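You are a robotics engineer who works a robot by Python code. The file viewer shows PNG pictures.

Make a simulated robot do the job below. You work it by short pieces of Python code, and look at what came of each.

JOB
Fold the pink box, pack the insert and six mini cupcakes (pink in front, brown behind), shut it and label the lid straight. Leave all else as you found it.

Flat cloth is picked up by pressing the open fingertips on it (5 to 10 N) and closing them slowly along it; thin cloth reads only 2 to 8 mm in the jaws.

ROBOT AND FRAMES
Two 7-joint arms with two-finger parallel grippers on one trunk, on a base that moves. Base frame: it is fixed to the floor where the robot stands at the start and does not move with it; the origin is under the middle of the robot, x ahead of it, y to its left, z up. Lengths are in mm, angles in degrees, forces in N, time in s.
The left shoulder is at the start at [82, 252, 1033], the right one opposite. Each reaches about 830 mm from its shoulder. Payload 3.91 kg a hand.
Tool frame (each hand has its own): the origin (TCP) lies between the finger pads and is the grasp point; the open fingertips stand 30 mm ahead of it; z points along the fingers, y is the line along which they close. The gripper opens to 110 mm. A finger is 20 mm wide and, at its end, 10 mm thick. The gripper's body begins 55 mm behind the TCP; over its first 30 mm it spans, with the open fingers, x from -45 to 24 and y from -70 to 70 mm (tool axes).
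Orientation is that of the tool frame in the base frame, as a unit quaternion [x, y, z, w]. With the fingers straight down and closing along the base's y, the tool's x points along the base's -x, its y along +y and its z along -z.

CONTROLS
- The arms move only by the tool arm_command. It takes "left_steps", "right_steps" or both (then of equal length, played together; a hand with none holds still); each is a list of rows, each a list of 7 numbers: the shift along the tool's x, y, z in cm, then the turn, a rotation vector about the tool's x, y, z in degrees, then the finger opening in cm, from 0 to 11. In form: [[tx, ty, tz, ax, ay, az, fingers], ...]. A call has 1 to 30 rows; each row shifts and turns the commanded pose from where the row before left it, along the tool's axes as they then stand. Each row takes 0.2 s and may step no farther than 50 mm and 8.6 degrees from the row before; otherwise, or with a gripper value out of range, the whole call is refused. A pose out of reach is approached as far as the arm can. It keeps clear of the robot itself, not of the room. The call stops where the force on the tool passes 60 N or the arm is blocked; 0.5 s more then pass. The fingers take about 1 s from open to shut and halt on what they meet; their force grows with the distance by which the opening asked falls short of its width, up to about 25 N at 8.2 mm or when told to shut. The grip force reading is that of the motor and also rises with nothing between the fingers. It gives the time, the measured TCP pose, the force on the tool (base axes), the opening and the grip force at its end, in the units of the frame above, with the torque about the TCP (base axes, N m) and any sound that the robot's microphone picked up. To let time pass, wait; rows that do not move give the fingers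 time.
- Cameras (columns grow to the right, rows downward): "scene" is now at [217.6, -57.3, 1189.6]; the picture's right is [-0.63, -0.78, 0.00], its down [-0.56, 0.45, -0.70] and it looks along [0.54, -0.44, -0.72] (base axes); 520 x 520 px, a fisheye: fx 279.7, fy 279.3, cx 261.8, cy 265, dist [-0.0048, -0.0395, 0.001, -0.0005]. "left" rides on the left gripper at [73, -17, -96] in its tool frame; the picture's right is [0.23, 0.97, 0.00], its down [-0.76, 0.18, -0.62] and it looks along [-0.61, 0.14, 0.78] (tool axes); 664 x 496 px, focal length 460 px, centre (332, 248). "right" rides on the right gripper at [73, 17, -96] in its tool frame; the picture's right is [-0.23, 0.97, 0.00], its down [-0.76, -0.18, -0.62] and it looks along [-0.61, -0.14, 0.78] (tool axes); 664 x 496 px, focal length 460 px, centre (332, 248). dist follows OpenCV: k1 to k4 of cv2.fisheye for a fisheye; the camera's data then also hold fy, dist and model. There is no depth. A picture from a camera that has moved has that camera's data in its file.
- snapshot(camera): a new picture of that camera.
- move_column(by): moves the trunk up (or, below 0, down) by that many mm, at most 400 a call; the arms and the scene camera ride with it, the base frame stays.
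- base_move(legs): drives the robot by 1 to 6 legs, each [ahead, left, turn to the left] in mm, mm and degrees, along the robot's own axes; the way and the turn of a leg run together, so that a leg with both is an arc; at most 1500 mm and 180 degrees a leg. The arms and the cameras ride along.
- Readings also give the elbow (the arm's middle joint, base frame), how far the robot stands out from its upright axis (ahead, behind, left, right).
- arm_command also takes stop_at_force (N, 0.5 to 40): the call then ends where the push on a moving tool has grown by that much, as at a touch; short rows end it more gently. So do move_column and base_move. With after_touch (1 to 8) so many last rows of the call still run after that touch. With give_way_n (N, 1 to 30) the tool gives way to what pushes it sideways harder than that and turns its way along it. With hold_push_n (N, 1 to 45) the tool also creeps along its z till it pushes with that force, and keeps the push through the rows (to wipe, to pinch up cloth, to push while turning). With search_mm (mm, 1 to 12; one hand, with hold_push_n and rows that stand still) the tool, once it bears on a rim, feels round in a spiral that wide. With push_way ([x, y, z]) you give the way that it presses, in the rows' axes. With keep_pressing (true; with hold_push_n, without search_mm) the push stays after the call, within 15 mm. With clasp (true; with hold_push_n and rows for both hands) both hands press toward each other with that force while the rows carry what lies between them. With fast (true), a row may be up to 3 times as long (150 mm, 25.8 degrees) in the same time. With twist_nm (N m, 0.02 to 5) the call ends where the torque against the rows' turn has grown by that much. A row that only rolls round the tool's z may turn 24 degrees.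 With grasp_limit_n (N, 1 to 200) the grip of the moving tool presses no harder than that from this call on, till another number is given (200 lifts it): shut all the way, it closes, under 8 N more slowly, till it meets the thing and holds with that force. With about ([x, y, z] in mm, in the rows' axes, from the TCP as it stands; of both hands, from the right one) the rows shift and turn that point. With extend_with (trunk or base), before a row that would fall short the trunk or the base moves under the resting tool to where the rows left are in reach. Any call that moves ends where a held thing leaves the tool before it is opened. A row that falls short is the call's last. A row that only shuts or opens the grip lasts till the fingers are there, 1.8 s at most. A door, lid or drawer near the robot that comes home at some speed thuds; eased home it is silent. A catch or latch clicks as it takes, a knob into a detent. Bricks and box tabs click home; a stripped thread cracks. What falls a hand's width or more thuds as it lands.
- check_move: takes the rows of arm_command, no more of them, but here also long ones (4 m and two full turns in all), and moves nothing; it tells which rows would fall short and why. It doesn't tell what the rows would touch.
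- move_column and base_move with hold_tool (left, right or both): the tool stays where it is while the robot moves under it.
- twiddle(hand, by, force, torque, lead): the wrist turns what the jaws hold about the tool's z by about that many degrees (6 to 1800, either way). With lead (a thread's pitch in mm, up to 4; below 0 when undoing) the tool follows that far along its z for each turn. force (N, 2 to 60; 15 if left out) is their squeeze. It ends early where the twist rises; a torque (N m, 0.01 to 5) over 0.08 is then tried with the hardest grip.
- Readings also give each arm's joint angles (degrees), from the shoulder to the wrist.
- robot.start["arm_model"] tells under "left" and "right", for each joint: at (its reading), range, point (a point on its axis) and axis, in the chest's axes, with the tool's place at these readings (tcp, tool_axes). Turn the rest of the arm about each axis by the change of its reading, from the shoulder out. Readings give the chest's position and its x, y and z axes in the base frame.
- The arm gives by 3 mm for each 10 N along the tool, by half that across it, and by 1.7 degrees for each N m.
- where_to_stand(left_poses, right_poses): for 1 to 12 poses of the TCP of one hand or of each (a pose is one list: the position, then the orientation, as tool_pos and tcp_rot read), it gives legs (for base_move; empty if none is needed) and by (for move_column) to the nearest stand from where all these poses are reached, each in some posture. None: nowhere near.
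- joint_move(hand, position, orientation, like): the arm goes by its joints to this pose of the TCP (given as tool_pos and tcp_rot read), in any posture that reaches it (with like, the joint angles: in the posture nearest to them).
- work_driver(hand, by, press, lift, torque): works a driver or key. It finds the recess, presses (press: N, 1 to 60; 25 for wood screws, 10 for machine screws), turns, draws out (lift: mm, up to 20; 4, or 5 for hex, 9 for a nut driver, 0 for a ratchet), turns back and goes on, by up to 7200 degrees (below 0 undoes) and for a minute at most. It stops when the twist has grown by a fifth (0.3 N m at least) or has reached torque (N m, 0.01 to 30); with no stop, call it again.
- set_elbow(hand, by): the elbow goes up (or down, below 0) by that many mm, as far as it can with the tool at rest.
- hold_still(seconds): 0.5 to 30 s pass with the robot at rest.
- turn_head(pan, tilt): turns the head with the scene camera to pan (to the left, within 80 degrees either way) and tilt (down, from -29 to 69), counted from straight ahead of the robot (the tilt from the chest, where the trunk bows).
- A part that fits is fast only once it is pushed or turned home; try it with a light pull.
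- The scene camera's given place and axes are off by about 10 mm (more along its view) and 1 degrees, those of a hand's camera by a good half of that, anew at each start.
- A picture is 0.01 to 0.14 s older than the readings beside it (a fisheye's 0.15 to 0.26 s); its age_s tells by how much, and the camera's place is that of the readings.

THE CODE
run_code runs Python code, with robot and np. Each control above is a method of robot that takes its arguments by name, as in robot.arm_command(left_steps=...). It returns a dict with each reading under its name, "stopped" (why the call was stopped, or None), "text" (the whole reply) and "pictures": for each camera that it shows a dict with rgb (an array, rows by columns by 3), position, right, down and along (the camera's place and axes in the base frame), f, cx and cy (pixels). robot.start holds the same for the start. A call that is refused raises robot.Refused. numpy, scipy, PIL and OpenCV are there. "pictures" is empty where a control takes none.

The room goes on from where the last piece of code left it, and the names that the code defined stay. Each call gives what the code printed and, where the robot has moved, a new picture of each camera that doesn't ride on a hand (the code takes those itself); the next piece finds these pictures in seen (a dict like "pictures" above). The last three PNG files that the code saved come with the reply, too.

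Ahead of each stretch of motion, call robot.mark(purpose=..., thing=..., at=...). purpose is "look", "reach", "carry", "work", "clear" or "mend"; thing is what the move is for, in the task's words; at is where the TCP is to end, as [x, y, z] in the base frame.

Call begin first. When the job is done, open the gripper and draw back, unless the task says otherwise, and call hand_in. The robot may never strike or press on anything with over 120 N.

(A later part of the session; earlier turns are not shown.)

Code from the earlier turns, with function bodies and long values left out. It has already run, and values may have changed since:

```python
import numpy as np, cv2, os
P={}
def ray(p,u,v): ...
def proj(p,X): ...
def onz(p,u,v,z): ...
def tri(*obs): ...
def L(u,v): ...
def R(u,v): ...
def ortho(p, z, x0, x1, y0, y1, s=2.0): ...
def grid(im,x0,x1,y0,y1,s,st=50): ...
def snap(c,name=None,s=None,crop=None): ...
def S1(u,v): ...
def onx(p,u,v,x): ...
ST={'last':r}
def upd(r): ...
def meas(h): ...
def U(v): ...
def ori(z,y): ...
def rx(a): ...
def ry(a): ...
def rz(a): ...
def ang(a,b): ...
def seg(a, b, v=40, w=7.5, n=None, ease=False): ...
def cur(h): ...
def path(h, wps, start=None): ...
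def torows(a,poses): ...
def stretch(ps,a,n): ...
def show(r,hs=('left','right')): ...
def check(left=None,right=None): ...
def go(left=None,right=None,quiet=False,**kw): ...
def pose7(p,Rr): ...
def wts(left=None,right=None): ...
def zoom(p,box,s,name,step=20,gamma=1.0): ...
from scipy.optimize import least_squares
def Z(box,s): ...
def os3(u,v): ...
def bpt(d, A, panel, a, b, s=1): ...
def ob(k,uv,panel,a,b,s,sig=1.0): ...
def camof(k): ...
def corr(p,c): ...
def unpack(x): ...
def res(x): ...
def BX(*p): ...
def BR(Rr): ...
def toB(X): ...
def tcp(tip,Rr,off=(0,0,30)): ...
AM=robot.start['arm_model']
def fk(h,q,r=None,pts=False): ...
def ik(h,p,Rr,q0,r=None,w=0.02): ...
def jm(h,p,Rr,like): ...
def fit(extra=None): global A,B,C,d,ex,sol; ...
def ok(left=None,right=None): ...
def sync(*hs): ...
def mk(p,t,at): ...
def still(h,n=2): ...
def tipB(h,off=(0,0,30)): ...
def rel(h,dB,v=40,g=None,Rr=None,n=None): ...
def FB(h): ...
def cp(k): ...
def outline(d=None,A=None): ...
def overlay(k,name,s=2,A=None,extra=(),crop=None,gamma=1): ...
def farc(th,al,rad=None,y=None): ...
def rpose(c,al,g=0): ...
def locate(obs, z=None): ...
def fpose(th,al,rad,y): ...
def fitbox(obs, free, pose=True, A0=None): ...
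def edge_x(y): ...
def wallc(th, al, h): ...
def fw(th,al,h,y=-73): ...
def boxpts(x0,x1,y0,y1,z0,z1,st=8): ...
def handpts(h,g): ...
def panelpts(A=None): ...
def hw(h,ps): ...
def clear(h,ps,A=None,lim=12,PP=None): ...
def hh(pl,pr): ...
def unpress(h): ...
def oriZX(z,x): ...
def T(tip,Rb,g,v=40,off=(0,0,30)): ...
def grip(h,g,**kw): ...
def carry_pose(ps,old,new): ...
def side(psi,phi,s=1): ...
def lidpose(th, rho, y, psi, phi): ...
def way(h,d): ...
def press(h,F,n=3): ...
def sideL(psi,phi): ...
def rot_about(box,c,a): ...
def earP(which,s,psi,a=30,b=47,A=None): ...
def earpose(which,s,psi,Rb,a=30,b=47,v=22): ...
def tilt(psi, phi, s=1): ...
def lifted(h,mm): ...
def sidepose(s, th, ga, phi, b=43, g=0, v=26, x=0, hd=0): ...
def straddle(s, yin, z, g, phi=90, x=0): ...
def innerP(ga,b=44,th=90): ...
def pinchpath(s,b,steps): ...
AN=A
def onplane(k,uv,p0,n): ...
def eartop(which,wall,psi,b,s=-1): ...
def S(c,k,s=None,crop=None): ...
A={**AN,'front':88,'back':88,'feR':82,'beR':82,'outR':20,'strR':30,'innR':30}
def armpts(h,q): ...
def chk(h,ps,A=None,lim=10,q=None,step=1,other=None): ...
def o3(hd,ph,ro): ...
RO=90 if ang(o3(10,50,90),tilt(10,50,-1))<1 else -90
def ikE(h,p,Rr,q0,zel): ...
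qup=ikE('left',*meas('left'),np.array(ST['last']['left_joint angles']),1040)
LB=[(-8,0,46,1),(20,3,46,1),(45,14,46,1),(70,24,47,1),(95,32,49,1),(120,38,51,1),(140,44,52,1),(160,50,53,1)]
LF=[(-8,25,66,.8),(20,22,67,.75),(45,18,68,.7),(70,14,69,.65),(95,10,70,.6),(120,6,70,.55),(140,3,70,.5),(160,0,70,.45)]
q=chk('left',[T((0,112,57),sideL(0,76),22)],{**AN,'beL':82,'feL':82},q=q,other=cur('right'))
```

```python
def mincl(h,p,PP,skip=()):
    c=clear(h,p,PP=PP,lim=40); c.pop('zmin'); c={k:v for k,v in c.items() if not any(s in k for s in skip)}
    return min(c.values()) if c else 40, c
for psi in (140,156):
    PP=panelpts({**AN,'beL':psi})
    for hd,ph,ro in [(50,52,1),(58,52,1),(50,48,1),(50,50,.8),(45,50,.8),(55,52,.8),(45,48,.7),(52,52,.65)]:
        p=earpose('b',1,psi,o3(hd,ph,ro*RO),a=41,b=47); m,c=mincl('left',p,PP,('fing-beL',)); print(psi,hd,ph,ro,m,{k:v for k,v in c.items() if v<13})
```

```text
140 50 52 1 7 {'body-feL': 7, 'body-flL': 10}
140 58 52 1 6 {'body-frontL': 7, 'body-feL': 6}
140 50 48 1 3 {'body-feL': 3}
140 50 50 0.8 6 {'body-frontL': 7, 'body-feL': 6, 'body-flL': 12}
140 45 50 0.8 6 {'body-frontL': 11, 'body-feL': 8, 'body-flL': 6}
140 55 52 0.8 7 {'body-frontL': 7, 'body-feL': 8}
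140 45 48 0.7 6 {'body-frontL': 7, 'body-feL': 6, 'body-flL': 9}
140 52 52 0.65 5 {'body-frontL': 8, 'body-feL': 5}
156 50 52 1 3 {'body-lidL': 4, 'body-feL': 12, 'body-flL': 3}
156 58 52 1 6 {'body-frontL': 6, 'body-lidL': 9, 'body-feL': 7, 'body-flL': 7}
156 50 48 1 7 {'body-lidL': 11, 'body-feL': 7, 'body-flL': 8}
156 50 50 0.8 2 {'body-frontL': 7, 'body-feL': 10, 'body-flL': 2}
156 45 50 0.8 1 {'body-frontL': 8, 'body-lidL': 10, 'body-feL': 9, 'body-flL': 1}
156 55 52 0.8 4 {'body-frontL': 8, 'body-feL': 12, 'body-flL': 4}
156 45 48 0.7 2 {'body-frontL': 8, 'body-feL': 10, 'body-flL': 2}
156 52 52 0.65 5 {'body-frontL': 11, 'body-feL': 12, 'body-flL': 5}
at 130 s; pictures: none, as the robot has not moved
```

```python
LB=[(20,3,46),(45,14,46),(70,25,47),(95,33,49),(120,41,51),(140,48,52),(156,54,51)]
WB=[earpose('b',1,psi,o3(hd,ph,RO),a=43,b=46,v=20) for psi,hd,ph in LB]
p0=T((90,158,43),o3(0,45,RO),0,25)
W=[T((6,62,48),o3(0,62,15),30,30),T((8,110,78),o3(0,54,45),0,35),T((40,172,70),o3(0,47,75),0,35),T((78,180,54),o3(0,45,RO),0,30),p0]
mk('work','pink box: hold the blank by its right ears',meas('right')[0]); press('right',25)
sync('left'); ps=path('left',W); chk('left',ps,q=qup,step=2)
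```

```text
press right [  -1.5 -107.1   54.8] [-1.1 -3.3 23.2] None
0 [ 9. 54. 19.] {'body-lidL': 2, 'body-flL': 1} zmin 13 q [126, 19, -100, 95, -79, 56, -26] 0.0 elb [411, 15, 1045] wr [500, -277, 998] 
2 [ 6. 62. 48.] {'body-lidL': 1, 'body-tuckL': 8, 'body-flL': 1} zmin 40 q [128, 21, -97, 97, -77, 58, -37] 0.0 elb [408, 28, 1053] wr [500, -265, 1025] 
4 [ 7. 81. 60.] {'body-lidL': 4, 'body-flL': 1} zmin 51 q [126, 26, -94, 100, -76, 58, -51] 0.0 elb [400, 55, 1047] wr [503, -235, 1031] 
6 [  8. 100.  72.] {'body-flL': 2} zmin 63 q [125, 31, -91, 102, -74, 58, -67] 0.0 elb [391, 80, 1039] wr [508, -206, 1037] 
8 [ 15. 122.  76.] {'body-flL': 2} zmin 68 q [122, 35, -88, 101, -72, 59, -84] 0.0 elb [381, 101, 1027] wr [518, -176, 1034] 
10 [ 27. 147.  73.] {'body-flL': 7} zmin 65 q [118, 38, -85, 99, -70, 60, -102] 0.0 elb [371, 117, 1011] wr [535, -144, 1024] 
12 [ 40. 172.  70.] {} zmin 62 q [115, 40, -81, 96, -67, 61, -121] 0.0 elb [362, 129, 997] wr [553, -113, 1014] 
14 [ 65. 177.  59.] {} zmin 52 q [112, 38, -79, 89, -66, 63, -137] 0.0 elb [368, 117, 985] wr [579, -107, 1000] 
16 [ 84. 169.  48.] {'fing-beL': 5} zmin 41 q [111, 34, -78, 83, -66, 64, -145] 0.0 elb [376, 100, 976] wr [597, -116, 987]
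at 131 s; pictures: scene
```

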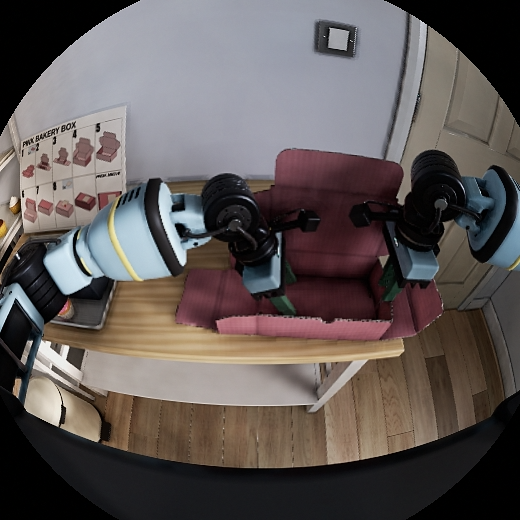

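```python
S('right','r43')
W=[T((-8,62,48),o3(0,62,15),30,30),T((-6,112,76),o3(0,54,45),0,35),T((34,174,70),o3(0,47,75),0,35),T((80,186,54),o3(0,45,RO),0,30),T((96,170,45),o3(0,45,RO),0,25),T((93,155,43),o3(0,45,RO),0,20)]
mk('reach','pink box: back left ear',W[-1][0])
r=upd(robot.set_elbow(hand='left',by=80)); show(r); print(r['left_joint angles'],r['left_elbow'],tipB('left'),FB('left'))
```

```text
t 132.0 stopped: None
  left [ 492.5 -366.2  814.4] z [-0.04, -0.44, -0.9] y [-0.99, 0.1, -0.0] F [1.3, 1.6, 26.0] w 60.1 gf 0.2
  right [ 460.5 -533.8  867.6] z [0.0, -0.02, -1.0] y [0.99, -0.11, 0.0] F [-1.5, -3.1, 24.5] w 19.3 gf 0.1
  > stops so far: 1, the hardest at 61 N
[124.7, 17.7, -100.6, 94.0, -80.4, 54.8, -21.0] [416.2, 6.6, 1038.0] [10.5 50.5  4.5] [ 1.1  1.7 26. ]
at 132 s; pictures: scene, r43.png
```

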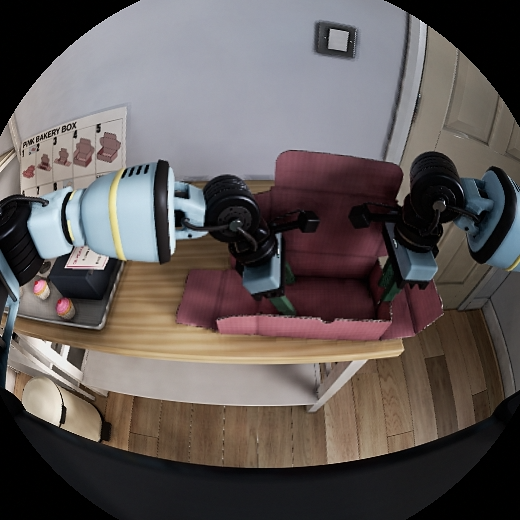

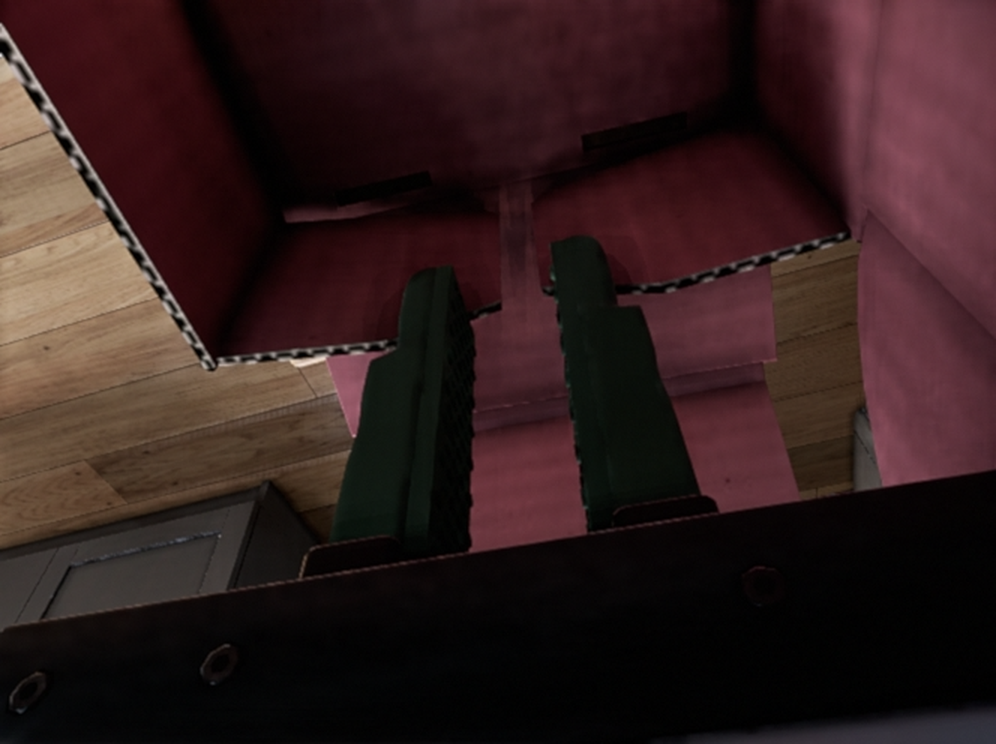

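```python
lifted('left',13)
a=cur('left'); W0=[(a[0]+np.array([0,0,22.]),a[1],55,25)]
ps=path('left',W0+W)
if ok(left=ps):
    r=go(left=ps); print(tipB('left'),FB('left'),r['left_elbow'],r['left_joint angles'],tipB('right'),FB('right'))
    S('left','l44'); S('scene','s44',4,(60,120,360,360))
```

```text
t 136.7 stopped: None
  left [ 589.1 -264.4  848.1] z [-0.08, -0.69, -0.71] y [0.09, 0.71, -0.7] F [-0.4, 0.3, 0.2] w 0.0 gf 17.2
  right [ 460.8 -534.   867.3] z [-0.0, -0.02, -1.0] y [0.99, -0.11, 0.0] F [-4.3, -2.5, 26.4] w 18.4 gf 0.0
  > left joints allow a turn about the tool's z of: [30.0, -360.0]
  > stops so far: 1, the hardest at 61 N
[ 94.2 155.3  43.7] [-0.4  0.3  0.2] [385.6, 83.5, 975.9] [111.3, 31.1, -79.1, 79.8, -66.5, 63.5, -144.7] [  -1.2 -107.2   54.3] [-4.  -3.  26.4]
at 137 s; pictures: scene, l44.png, s44.png
```

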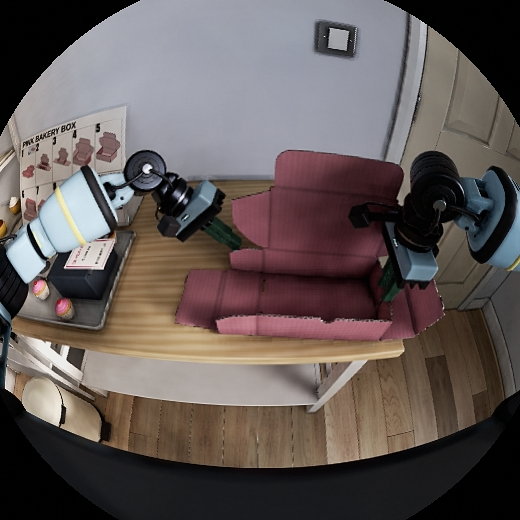

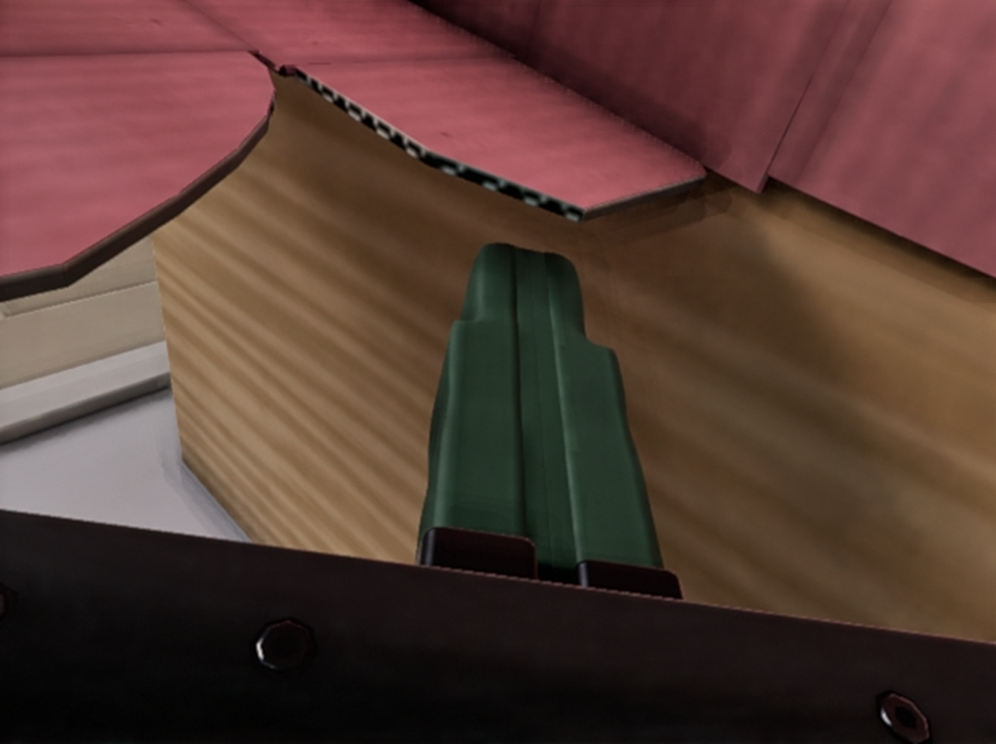

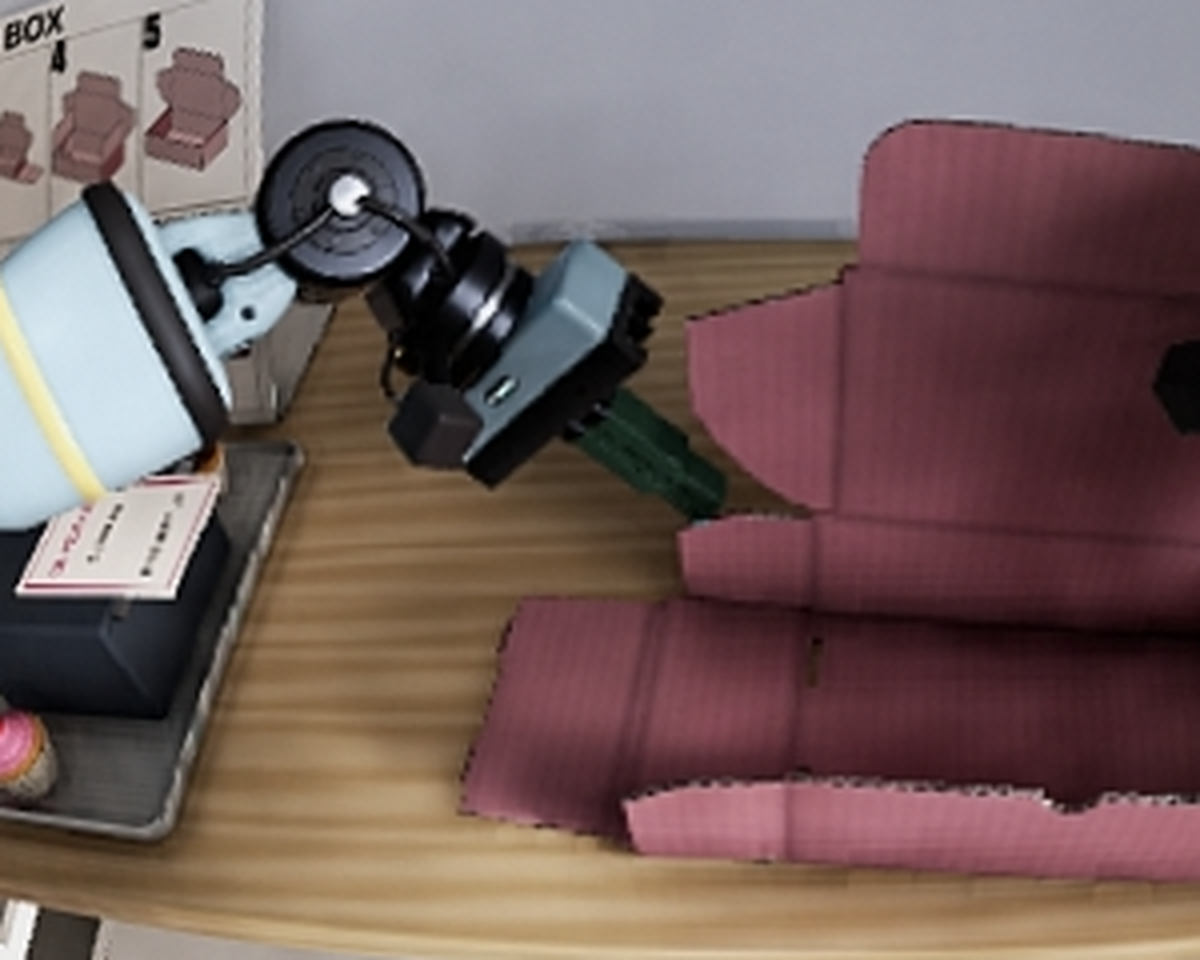

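```python
A={**AN,'front':91,'back':93,'outR':3,'strR':30,'innR':35}
overlay('l44','o1',1.8,A); overlay('s44','o2',4,A,crop=(160,120,460,360)); S('right','r44'); overlay('r44','o3',1.5,A)
```

```text
at 137 s; pictures: o2.png, r44.png, o3.png
```

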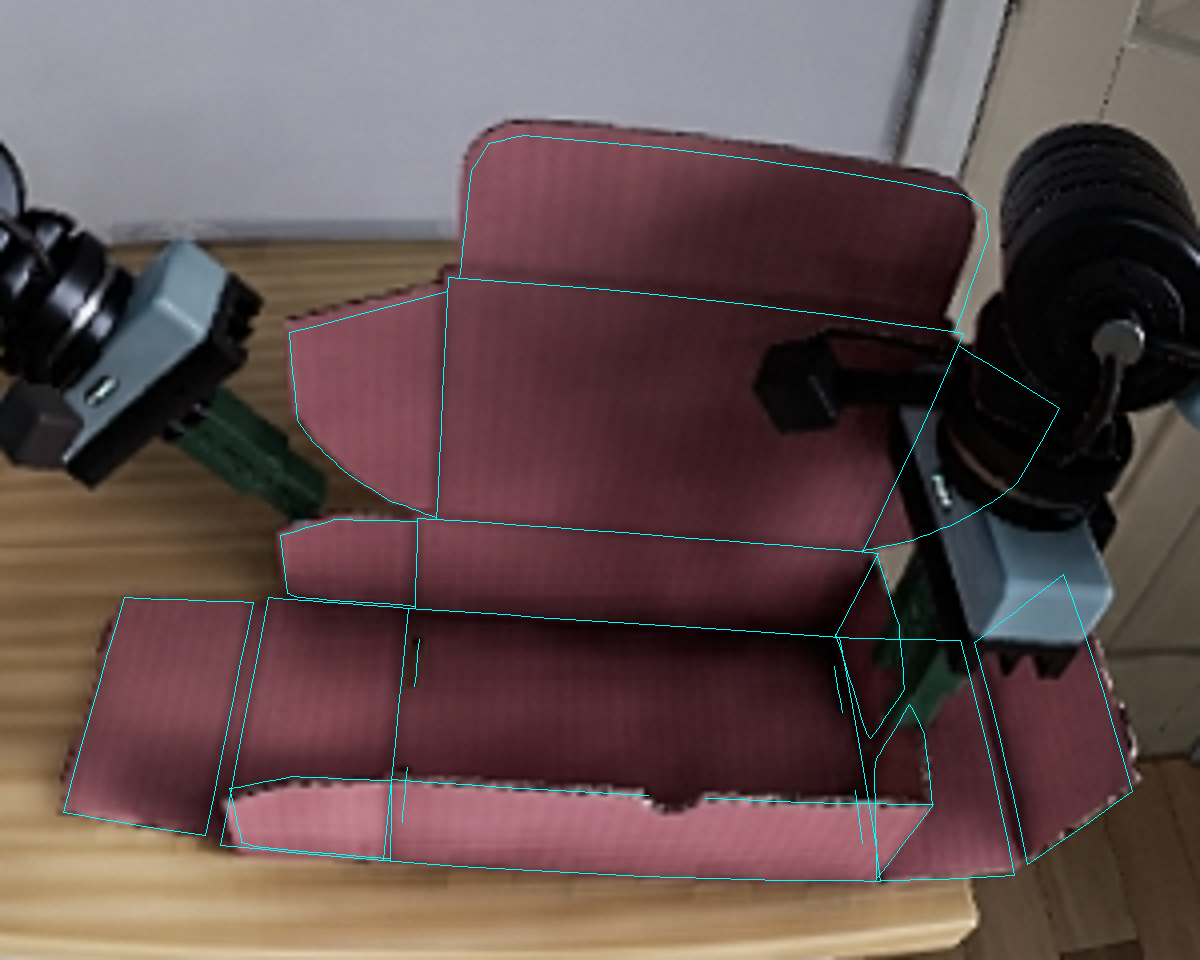

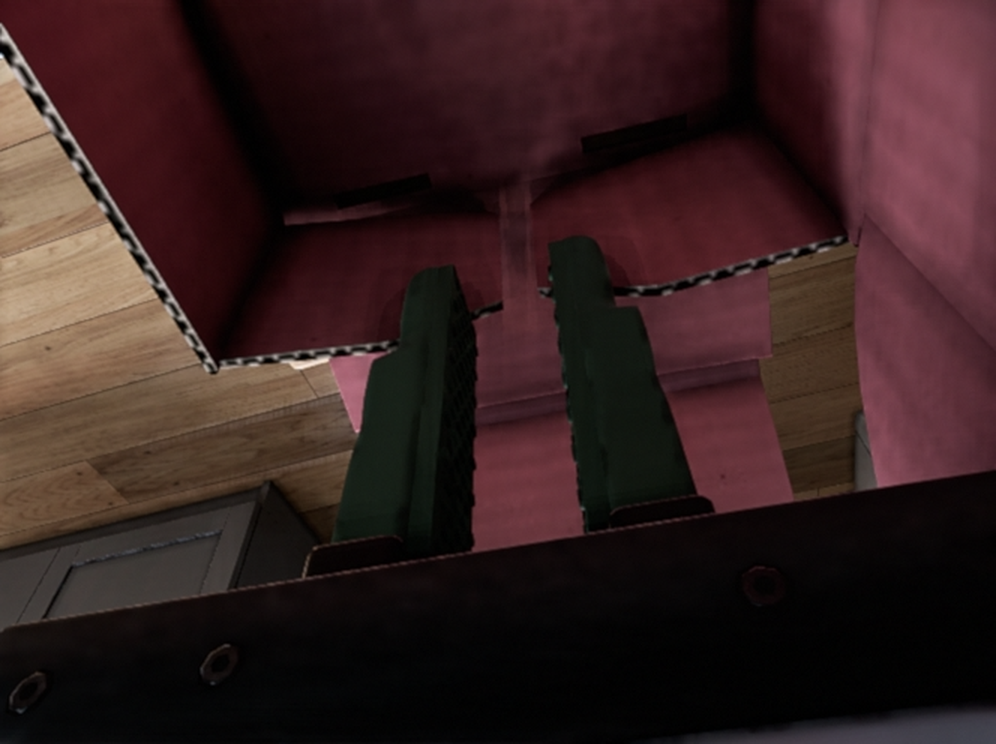

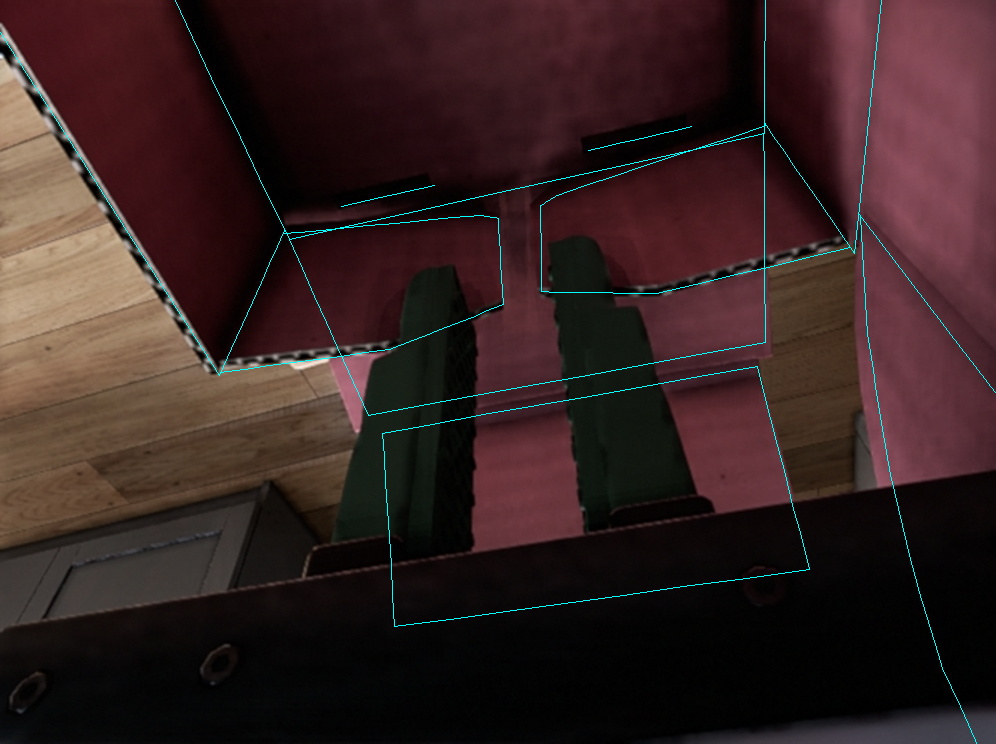

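```python
AN.update(front=91,back=93,lid=-2.5,outR=8,strR=30,innR=33)
sync('left')
LB=[(0,0,45),(20,3,46),(45,14,46),(70,25,47),(95,33,49),(120,42,51),(140,49,52),(156,55,51)]
WB=[earpose('b',1,psi,o3(hd,ph,RO),a=43,b=46,v=20) for psi,hd,ph in LB]
ps=path('left',WB); ps.append(ps[-1])
print(len(ps),[np.round(toB(w[0]+w[1].apply([0,0,30]))) for w in WB])
if ok(left=ps):
    mk('work','pink box: fold the back left ear in',WB[-1][0])
    r=go(left=ps); print(tipB('left'),FB('left'),r['left_elbow'],tipB('right'),FB('right'))
    S('left','l45'); S('scene','s45',4,(160,120,460,360))
```

```text
13 [array([ 78., 151.,  44.]), array([ 63., 153.,  43.]), array([ 43., 148.,  42.]), array([ 27., 134.,  41.]), array([ 18., 114.,  40.]), array([20., 92., 41.]), array([28., 76., 41.]), array([36., 68., 41.])]
t 139.5 stopped: None
  left [ 504.1 -351.3  847. ] z [0.47, -0.41, -0.78] y [-0.59, 0.52, -0.62] F [0.3, 0.8, 0.1] w 0.0 gf 17.5
  right [ 460.9 -534.4  867.2] z [0.0, -0.02, -1.0] y [0.99, -0.12, 0.0] F [-3.9, -2.3, 25.9] w 18.5 gf 0.1
  > left joints allow a turn about the tool's z of: [210.0, -250.0]
  > stops so far: 1, the hardest at 61 N
[35.4 69.2 40.6] [0.2 0.8 0.1] [406.0, 37.5, 996.2] [  -1.  -107.5   54.2] [-3.6 -2.7 25.9]
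at 140 s; pictures: scene, l45.png, s45.png
```

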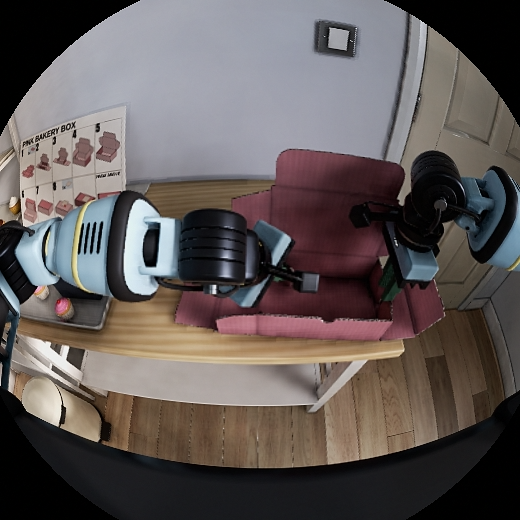

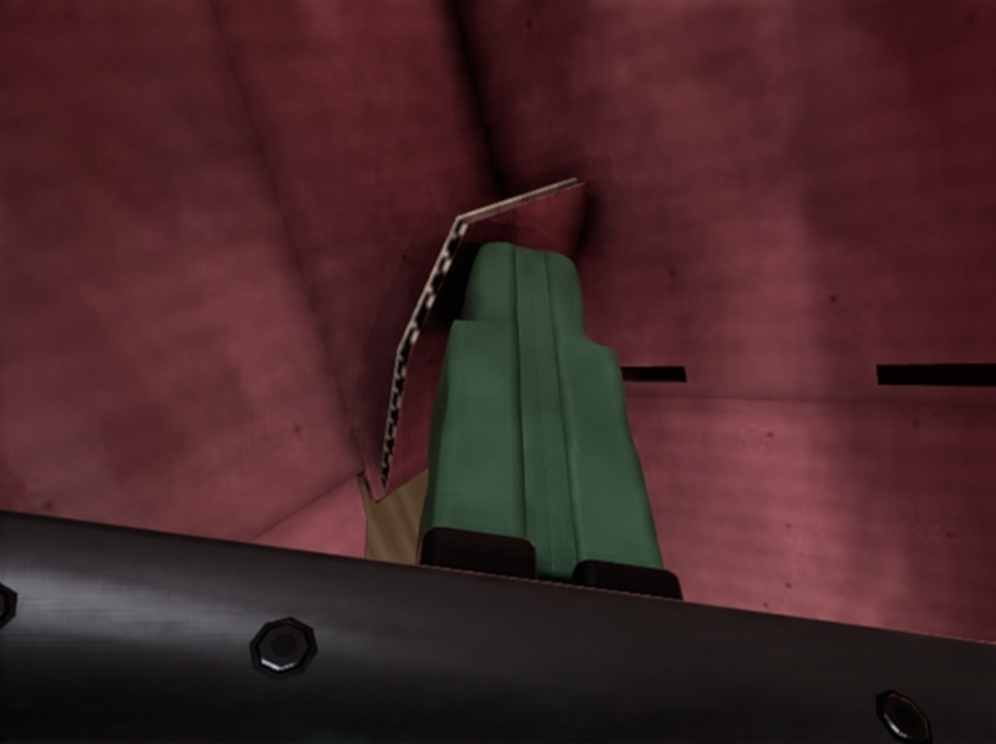

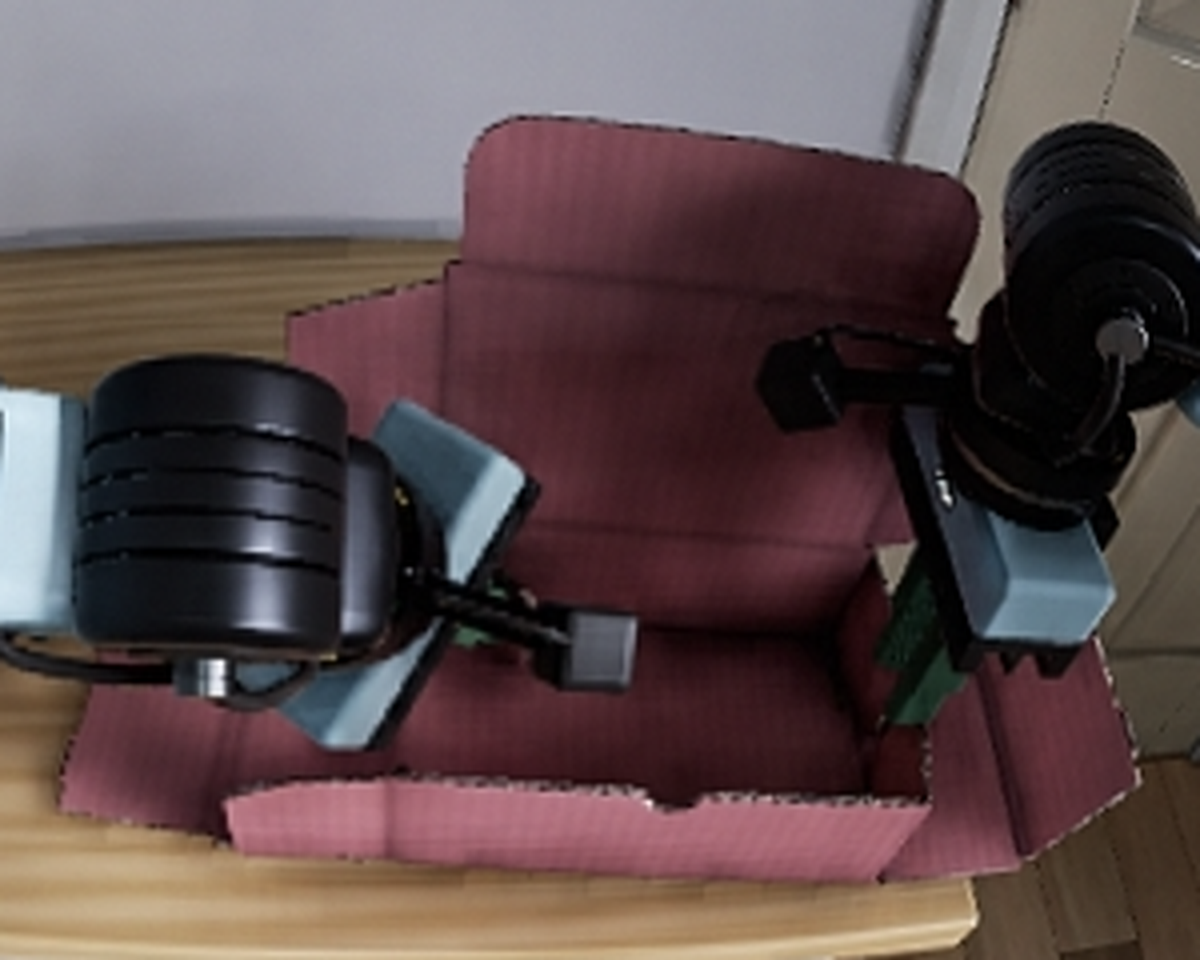

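```python
b_,A_=fitbox([('l45',(459/1.5,220/1.5),'be','Ee','E',1),('l45',(398/1.5,350/1.5),'be','Eh','Ec',1)],['beL'],pose=False,A0={**AN,'beL':150})
LF=[(0,25,66,.8),(20,22,67,.75),(45,18,68,.7),(70,14,69,.65),(95,10,70,.6),(120,6,70,.55),(140,3,70,.5),(158,0,70,.45)]
WF=[earpose('f',1,psi,o3(hd,ph,ro*RO),a=41,b=46,v=20) for psi,hd,ph,ro in LF]
WT=[T((18,84,68),o3(50,55,RO),0,25),T((-20,125,82),o3(40,60,.93*RO),0,35),T((-68,160,76),o3(30,64,.85*RO),0,35),T((-92,160,56),o3(26,66,.8*RO),0,25),T((-90,153,43),o3(25,66,.8*RO),0,20)]
ps=path('left',WT); chk('left',ps,{**AN,'beL':82},lim=8);print([np.round(toB(w[0]+w[1].apply([0,0,30]))) for w in WF])
```

```text
pose [ 474.7 -428.2   -6.8] {'beL': 152.7} res [ 0.  -4.5  3.3 -0.9]
0 [27. 76. 55.] {'body-flL': 5} zmin 49 q [119, 24, -89, 115, -123, 67, -36] 0.0 elb [402, 45, 1011] wr [416, -264, 1013] 
1 [18. 84. 68.] {} zmin 62 q [121, 26, -88, 116, -118, 68, -40] 0.0 elb [400, 53, 1022] wr [416, -255, 1031] 
2 [ -1. 104.  75.] {} zmin 69 q [122, 30, -87, 119, -112, 68, -43] 0.0 elb [392, 76, 1028] wr [413, -232, 1044] 
3 [-20. 125.  82.] {} zmin 76 q [123, 34, -85, 122, -105, 69, -47] 0.0 elb [382, 97, 1033] wr [409, -210, 1056] 
4 [-44. 142.  79.] {} zmin 74 q [123, 38, -85, 126, -102, 70, -49] 0.0 elb [372, 116, 1033] wr [399, -191, 1056] 
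5 [-68. 160.  76.] {} zmin 71 q [123, 41, -85, 129, -98, 70, -51] 0.0 elb [361, 134, 1033] wr [388, -173, 1057] 
6 [-80. 160.  66.] {} zmin 61 q [122, 42, -85, 131, -99, 71, -50] 0.0 elb [360, 134, 1029] wr [381, -173, 1048] 
7 [-92. 160.  56.] {} zmin 51 q [121, 42, -86, 132, -99, 71, -48] 0.0 elb [360, 134, 1024] wr [373, -174, 1040] 
8 [-90. 153.  43.] {} zmin 38 q [120, 40, -87, 131, -101, 70, -49] 0.0 elb [364, 128, 1017] wr [376, -181, 1027] 
[array([-82., 151.,  41.]), array([-64., 153.,  41.]), array([-42., 145.,  41.]), array([-28., 134.,  40.]), array([-20., 116.,  40.]), array([-20.,  94.,  40.]), array([-26.,  79.,  40.]), array([-35.,  68.,  40.])]
at 140 s; pictures: none, as the robot has not moved
```

```python
ps1=path('left',WT); ps2=path('left',WF,start=ps1[-1]); 
if ok(left=ps1+ps2):
    mk('work','pink box: fold the front left ear in',WF[-1][0])
    r=go(left=ps1+ps2+[ps2[-1]]); print(tipB('left'),FB('left'),r['left_elbow'],tipB('right'),FB('right'))
    S('left','l46'); S('scene','s46',4,(160,120,460,360))
```

```text
t 143.9 stopped: None
  left [ 448.3 -346.6  851.4] z [-0.04, -0.34, -0.94] y [-0.68, 0.7, -0.22] F [0.7, 0.1, -0.3] w 0.0 gf 17.2
  right [ 461.1 -534.1  867.2] z [0.0, -0.02, -1.0] y [0.99, -0.12, 0.01] F [-3.8, -1.1, 25.2] w 18.4 gf 0.0
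  > left joints allow a turn about the tool's z of: [120.0, -220.0]
  > stops so far: 1, the hardest at 61 N
[-36.   67.8  40.2] [ 0.7  0.2 -0.3] [409.6, 23.7, 1018.0] [  -0.8 -107.2   54.2] [-3.6 -1.5 25.2]
at 144 s; pictures: scene, l46.png, s46.png
```

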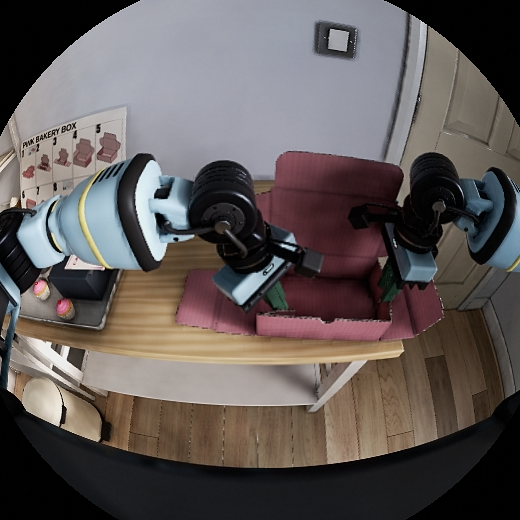

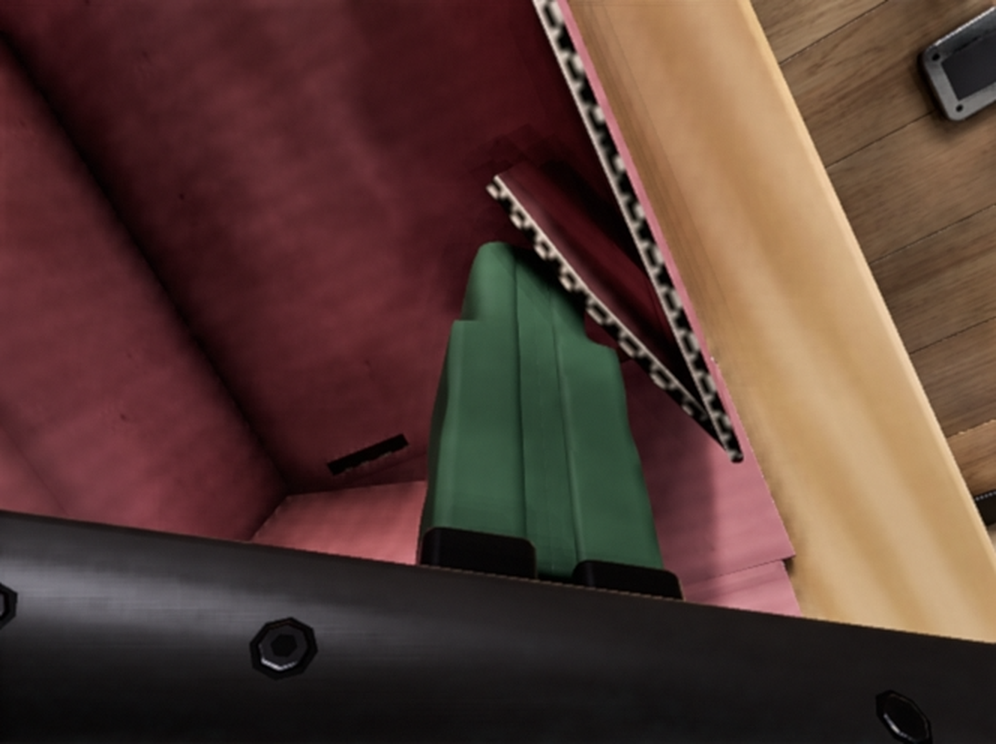

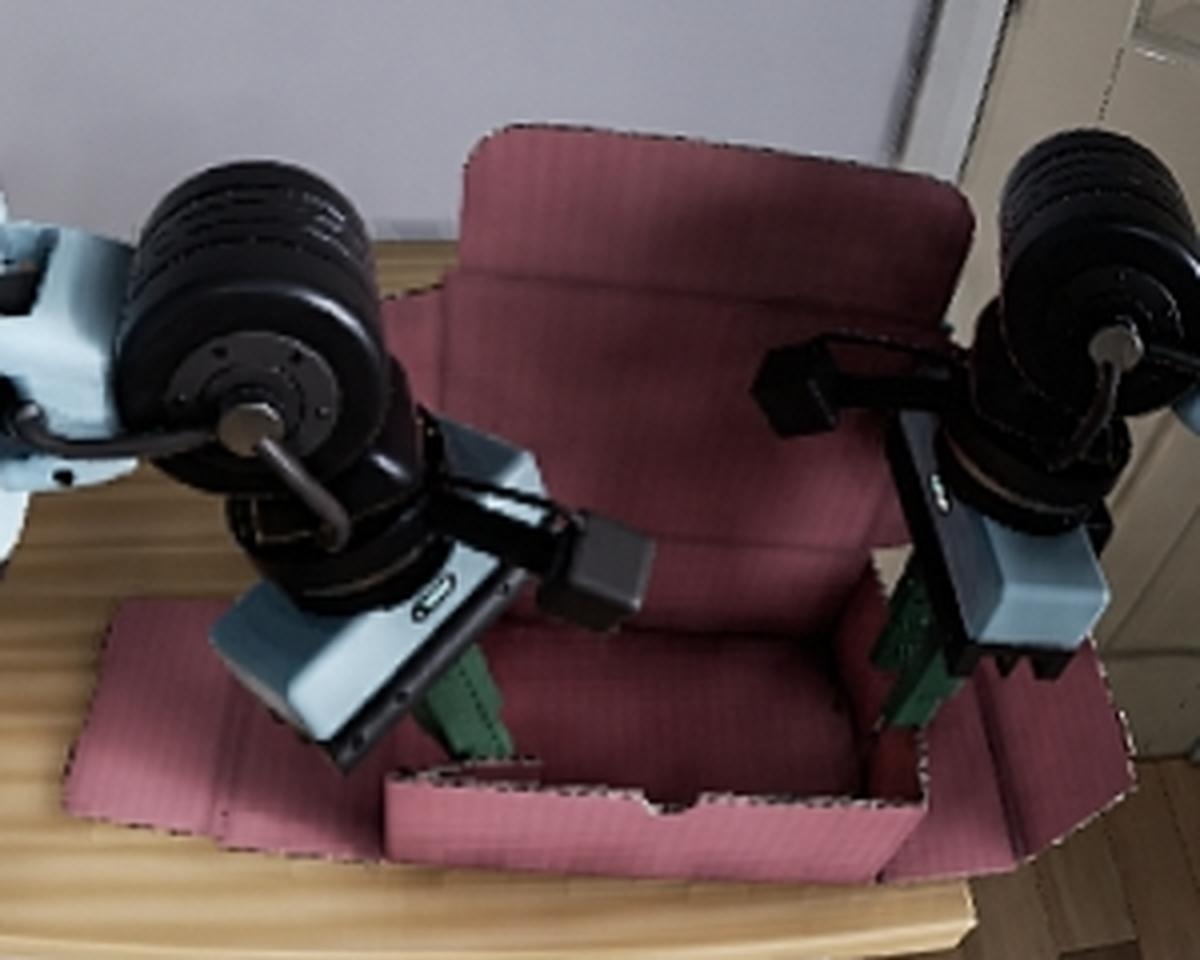

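```python
RL=sideL(0,77)
W=[T((-26,80,68),o3(0,72,28),0,25),T((-8,102,80),o3(0,75,10),14,25),T((-1,112,76),RL,26,20)]
ps=path('left',W); ps.append(ps[-1])
print([hh(p,cur('right')) for p in ps])
if ok(left=ps):
    mk('reach','pink box: left ears',W[-1][0])
    r=go(left=ps); print(tipB('left'),FB('left'),tipB('right'),FB('right'))
    S('left','l47'); S('scene','s47')
    AN.update(feL=82,beL=80); overlay('l47','o1',1.8); overlay('s47','o2',4,crop=(160,120,460,360))
```

```text
[46, 37, 33, 37, 43, 43, 43, 43]
t 145.7 stopped: None
  left [ 488.1 -309.8  884.9] z [-0.03, -0.22, -0.97] y [-0.99, 0.11, 0.01] F [-0.4, 0.4, -0.5] w 25.5 gf 0.0
  right [ 461.2 -534.   867.2] z [0.0, -0.02, -1.0] y [0.99, -0.11, 0.0] F [-3.9, -1.6, 25.2] w 18.4 gf 0.1
  > left joints allow a turn about the tool's z of: [150.0, -190.0]
  > stops so far: 1, the hardest at 61 N
[ -0.9 112.5  72.7] [-0.4  0.3 -0.5] [  -0.7 -107.1   54.2] [-3.7 -2.1 25.2]
at 146 s; pictures: scene, s47.png, o1.png, o2.png
```

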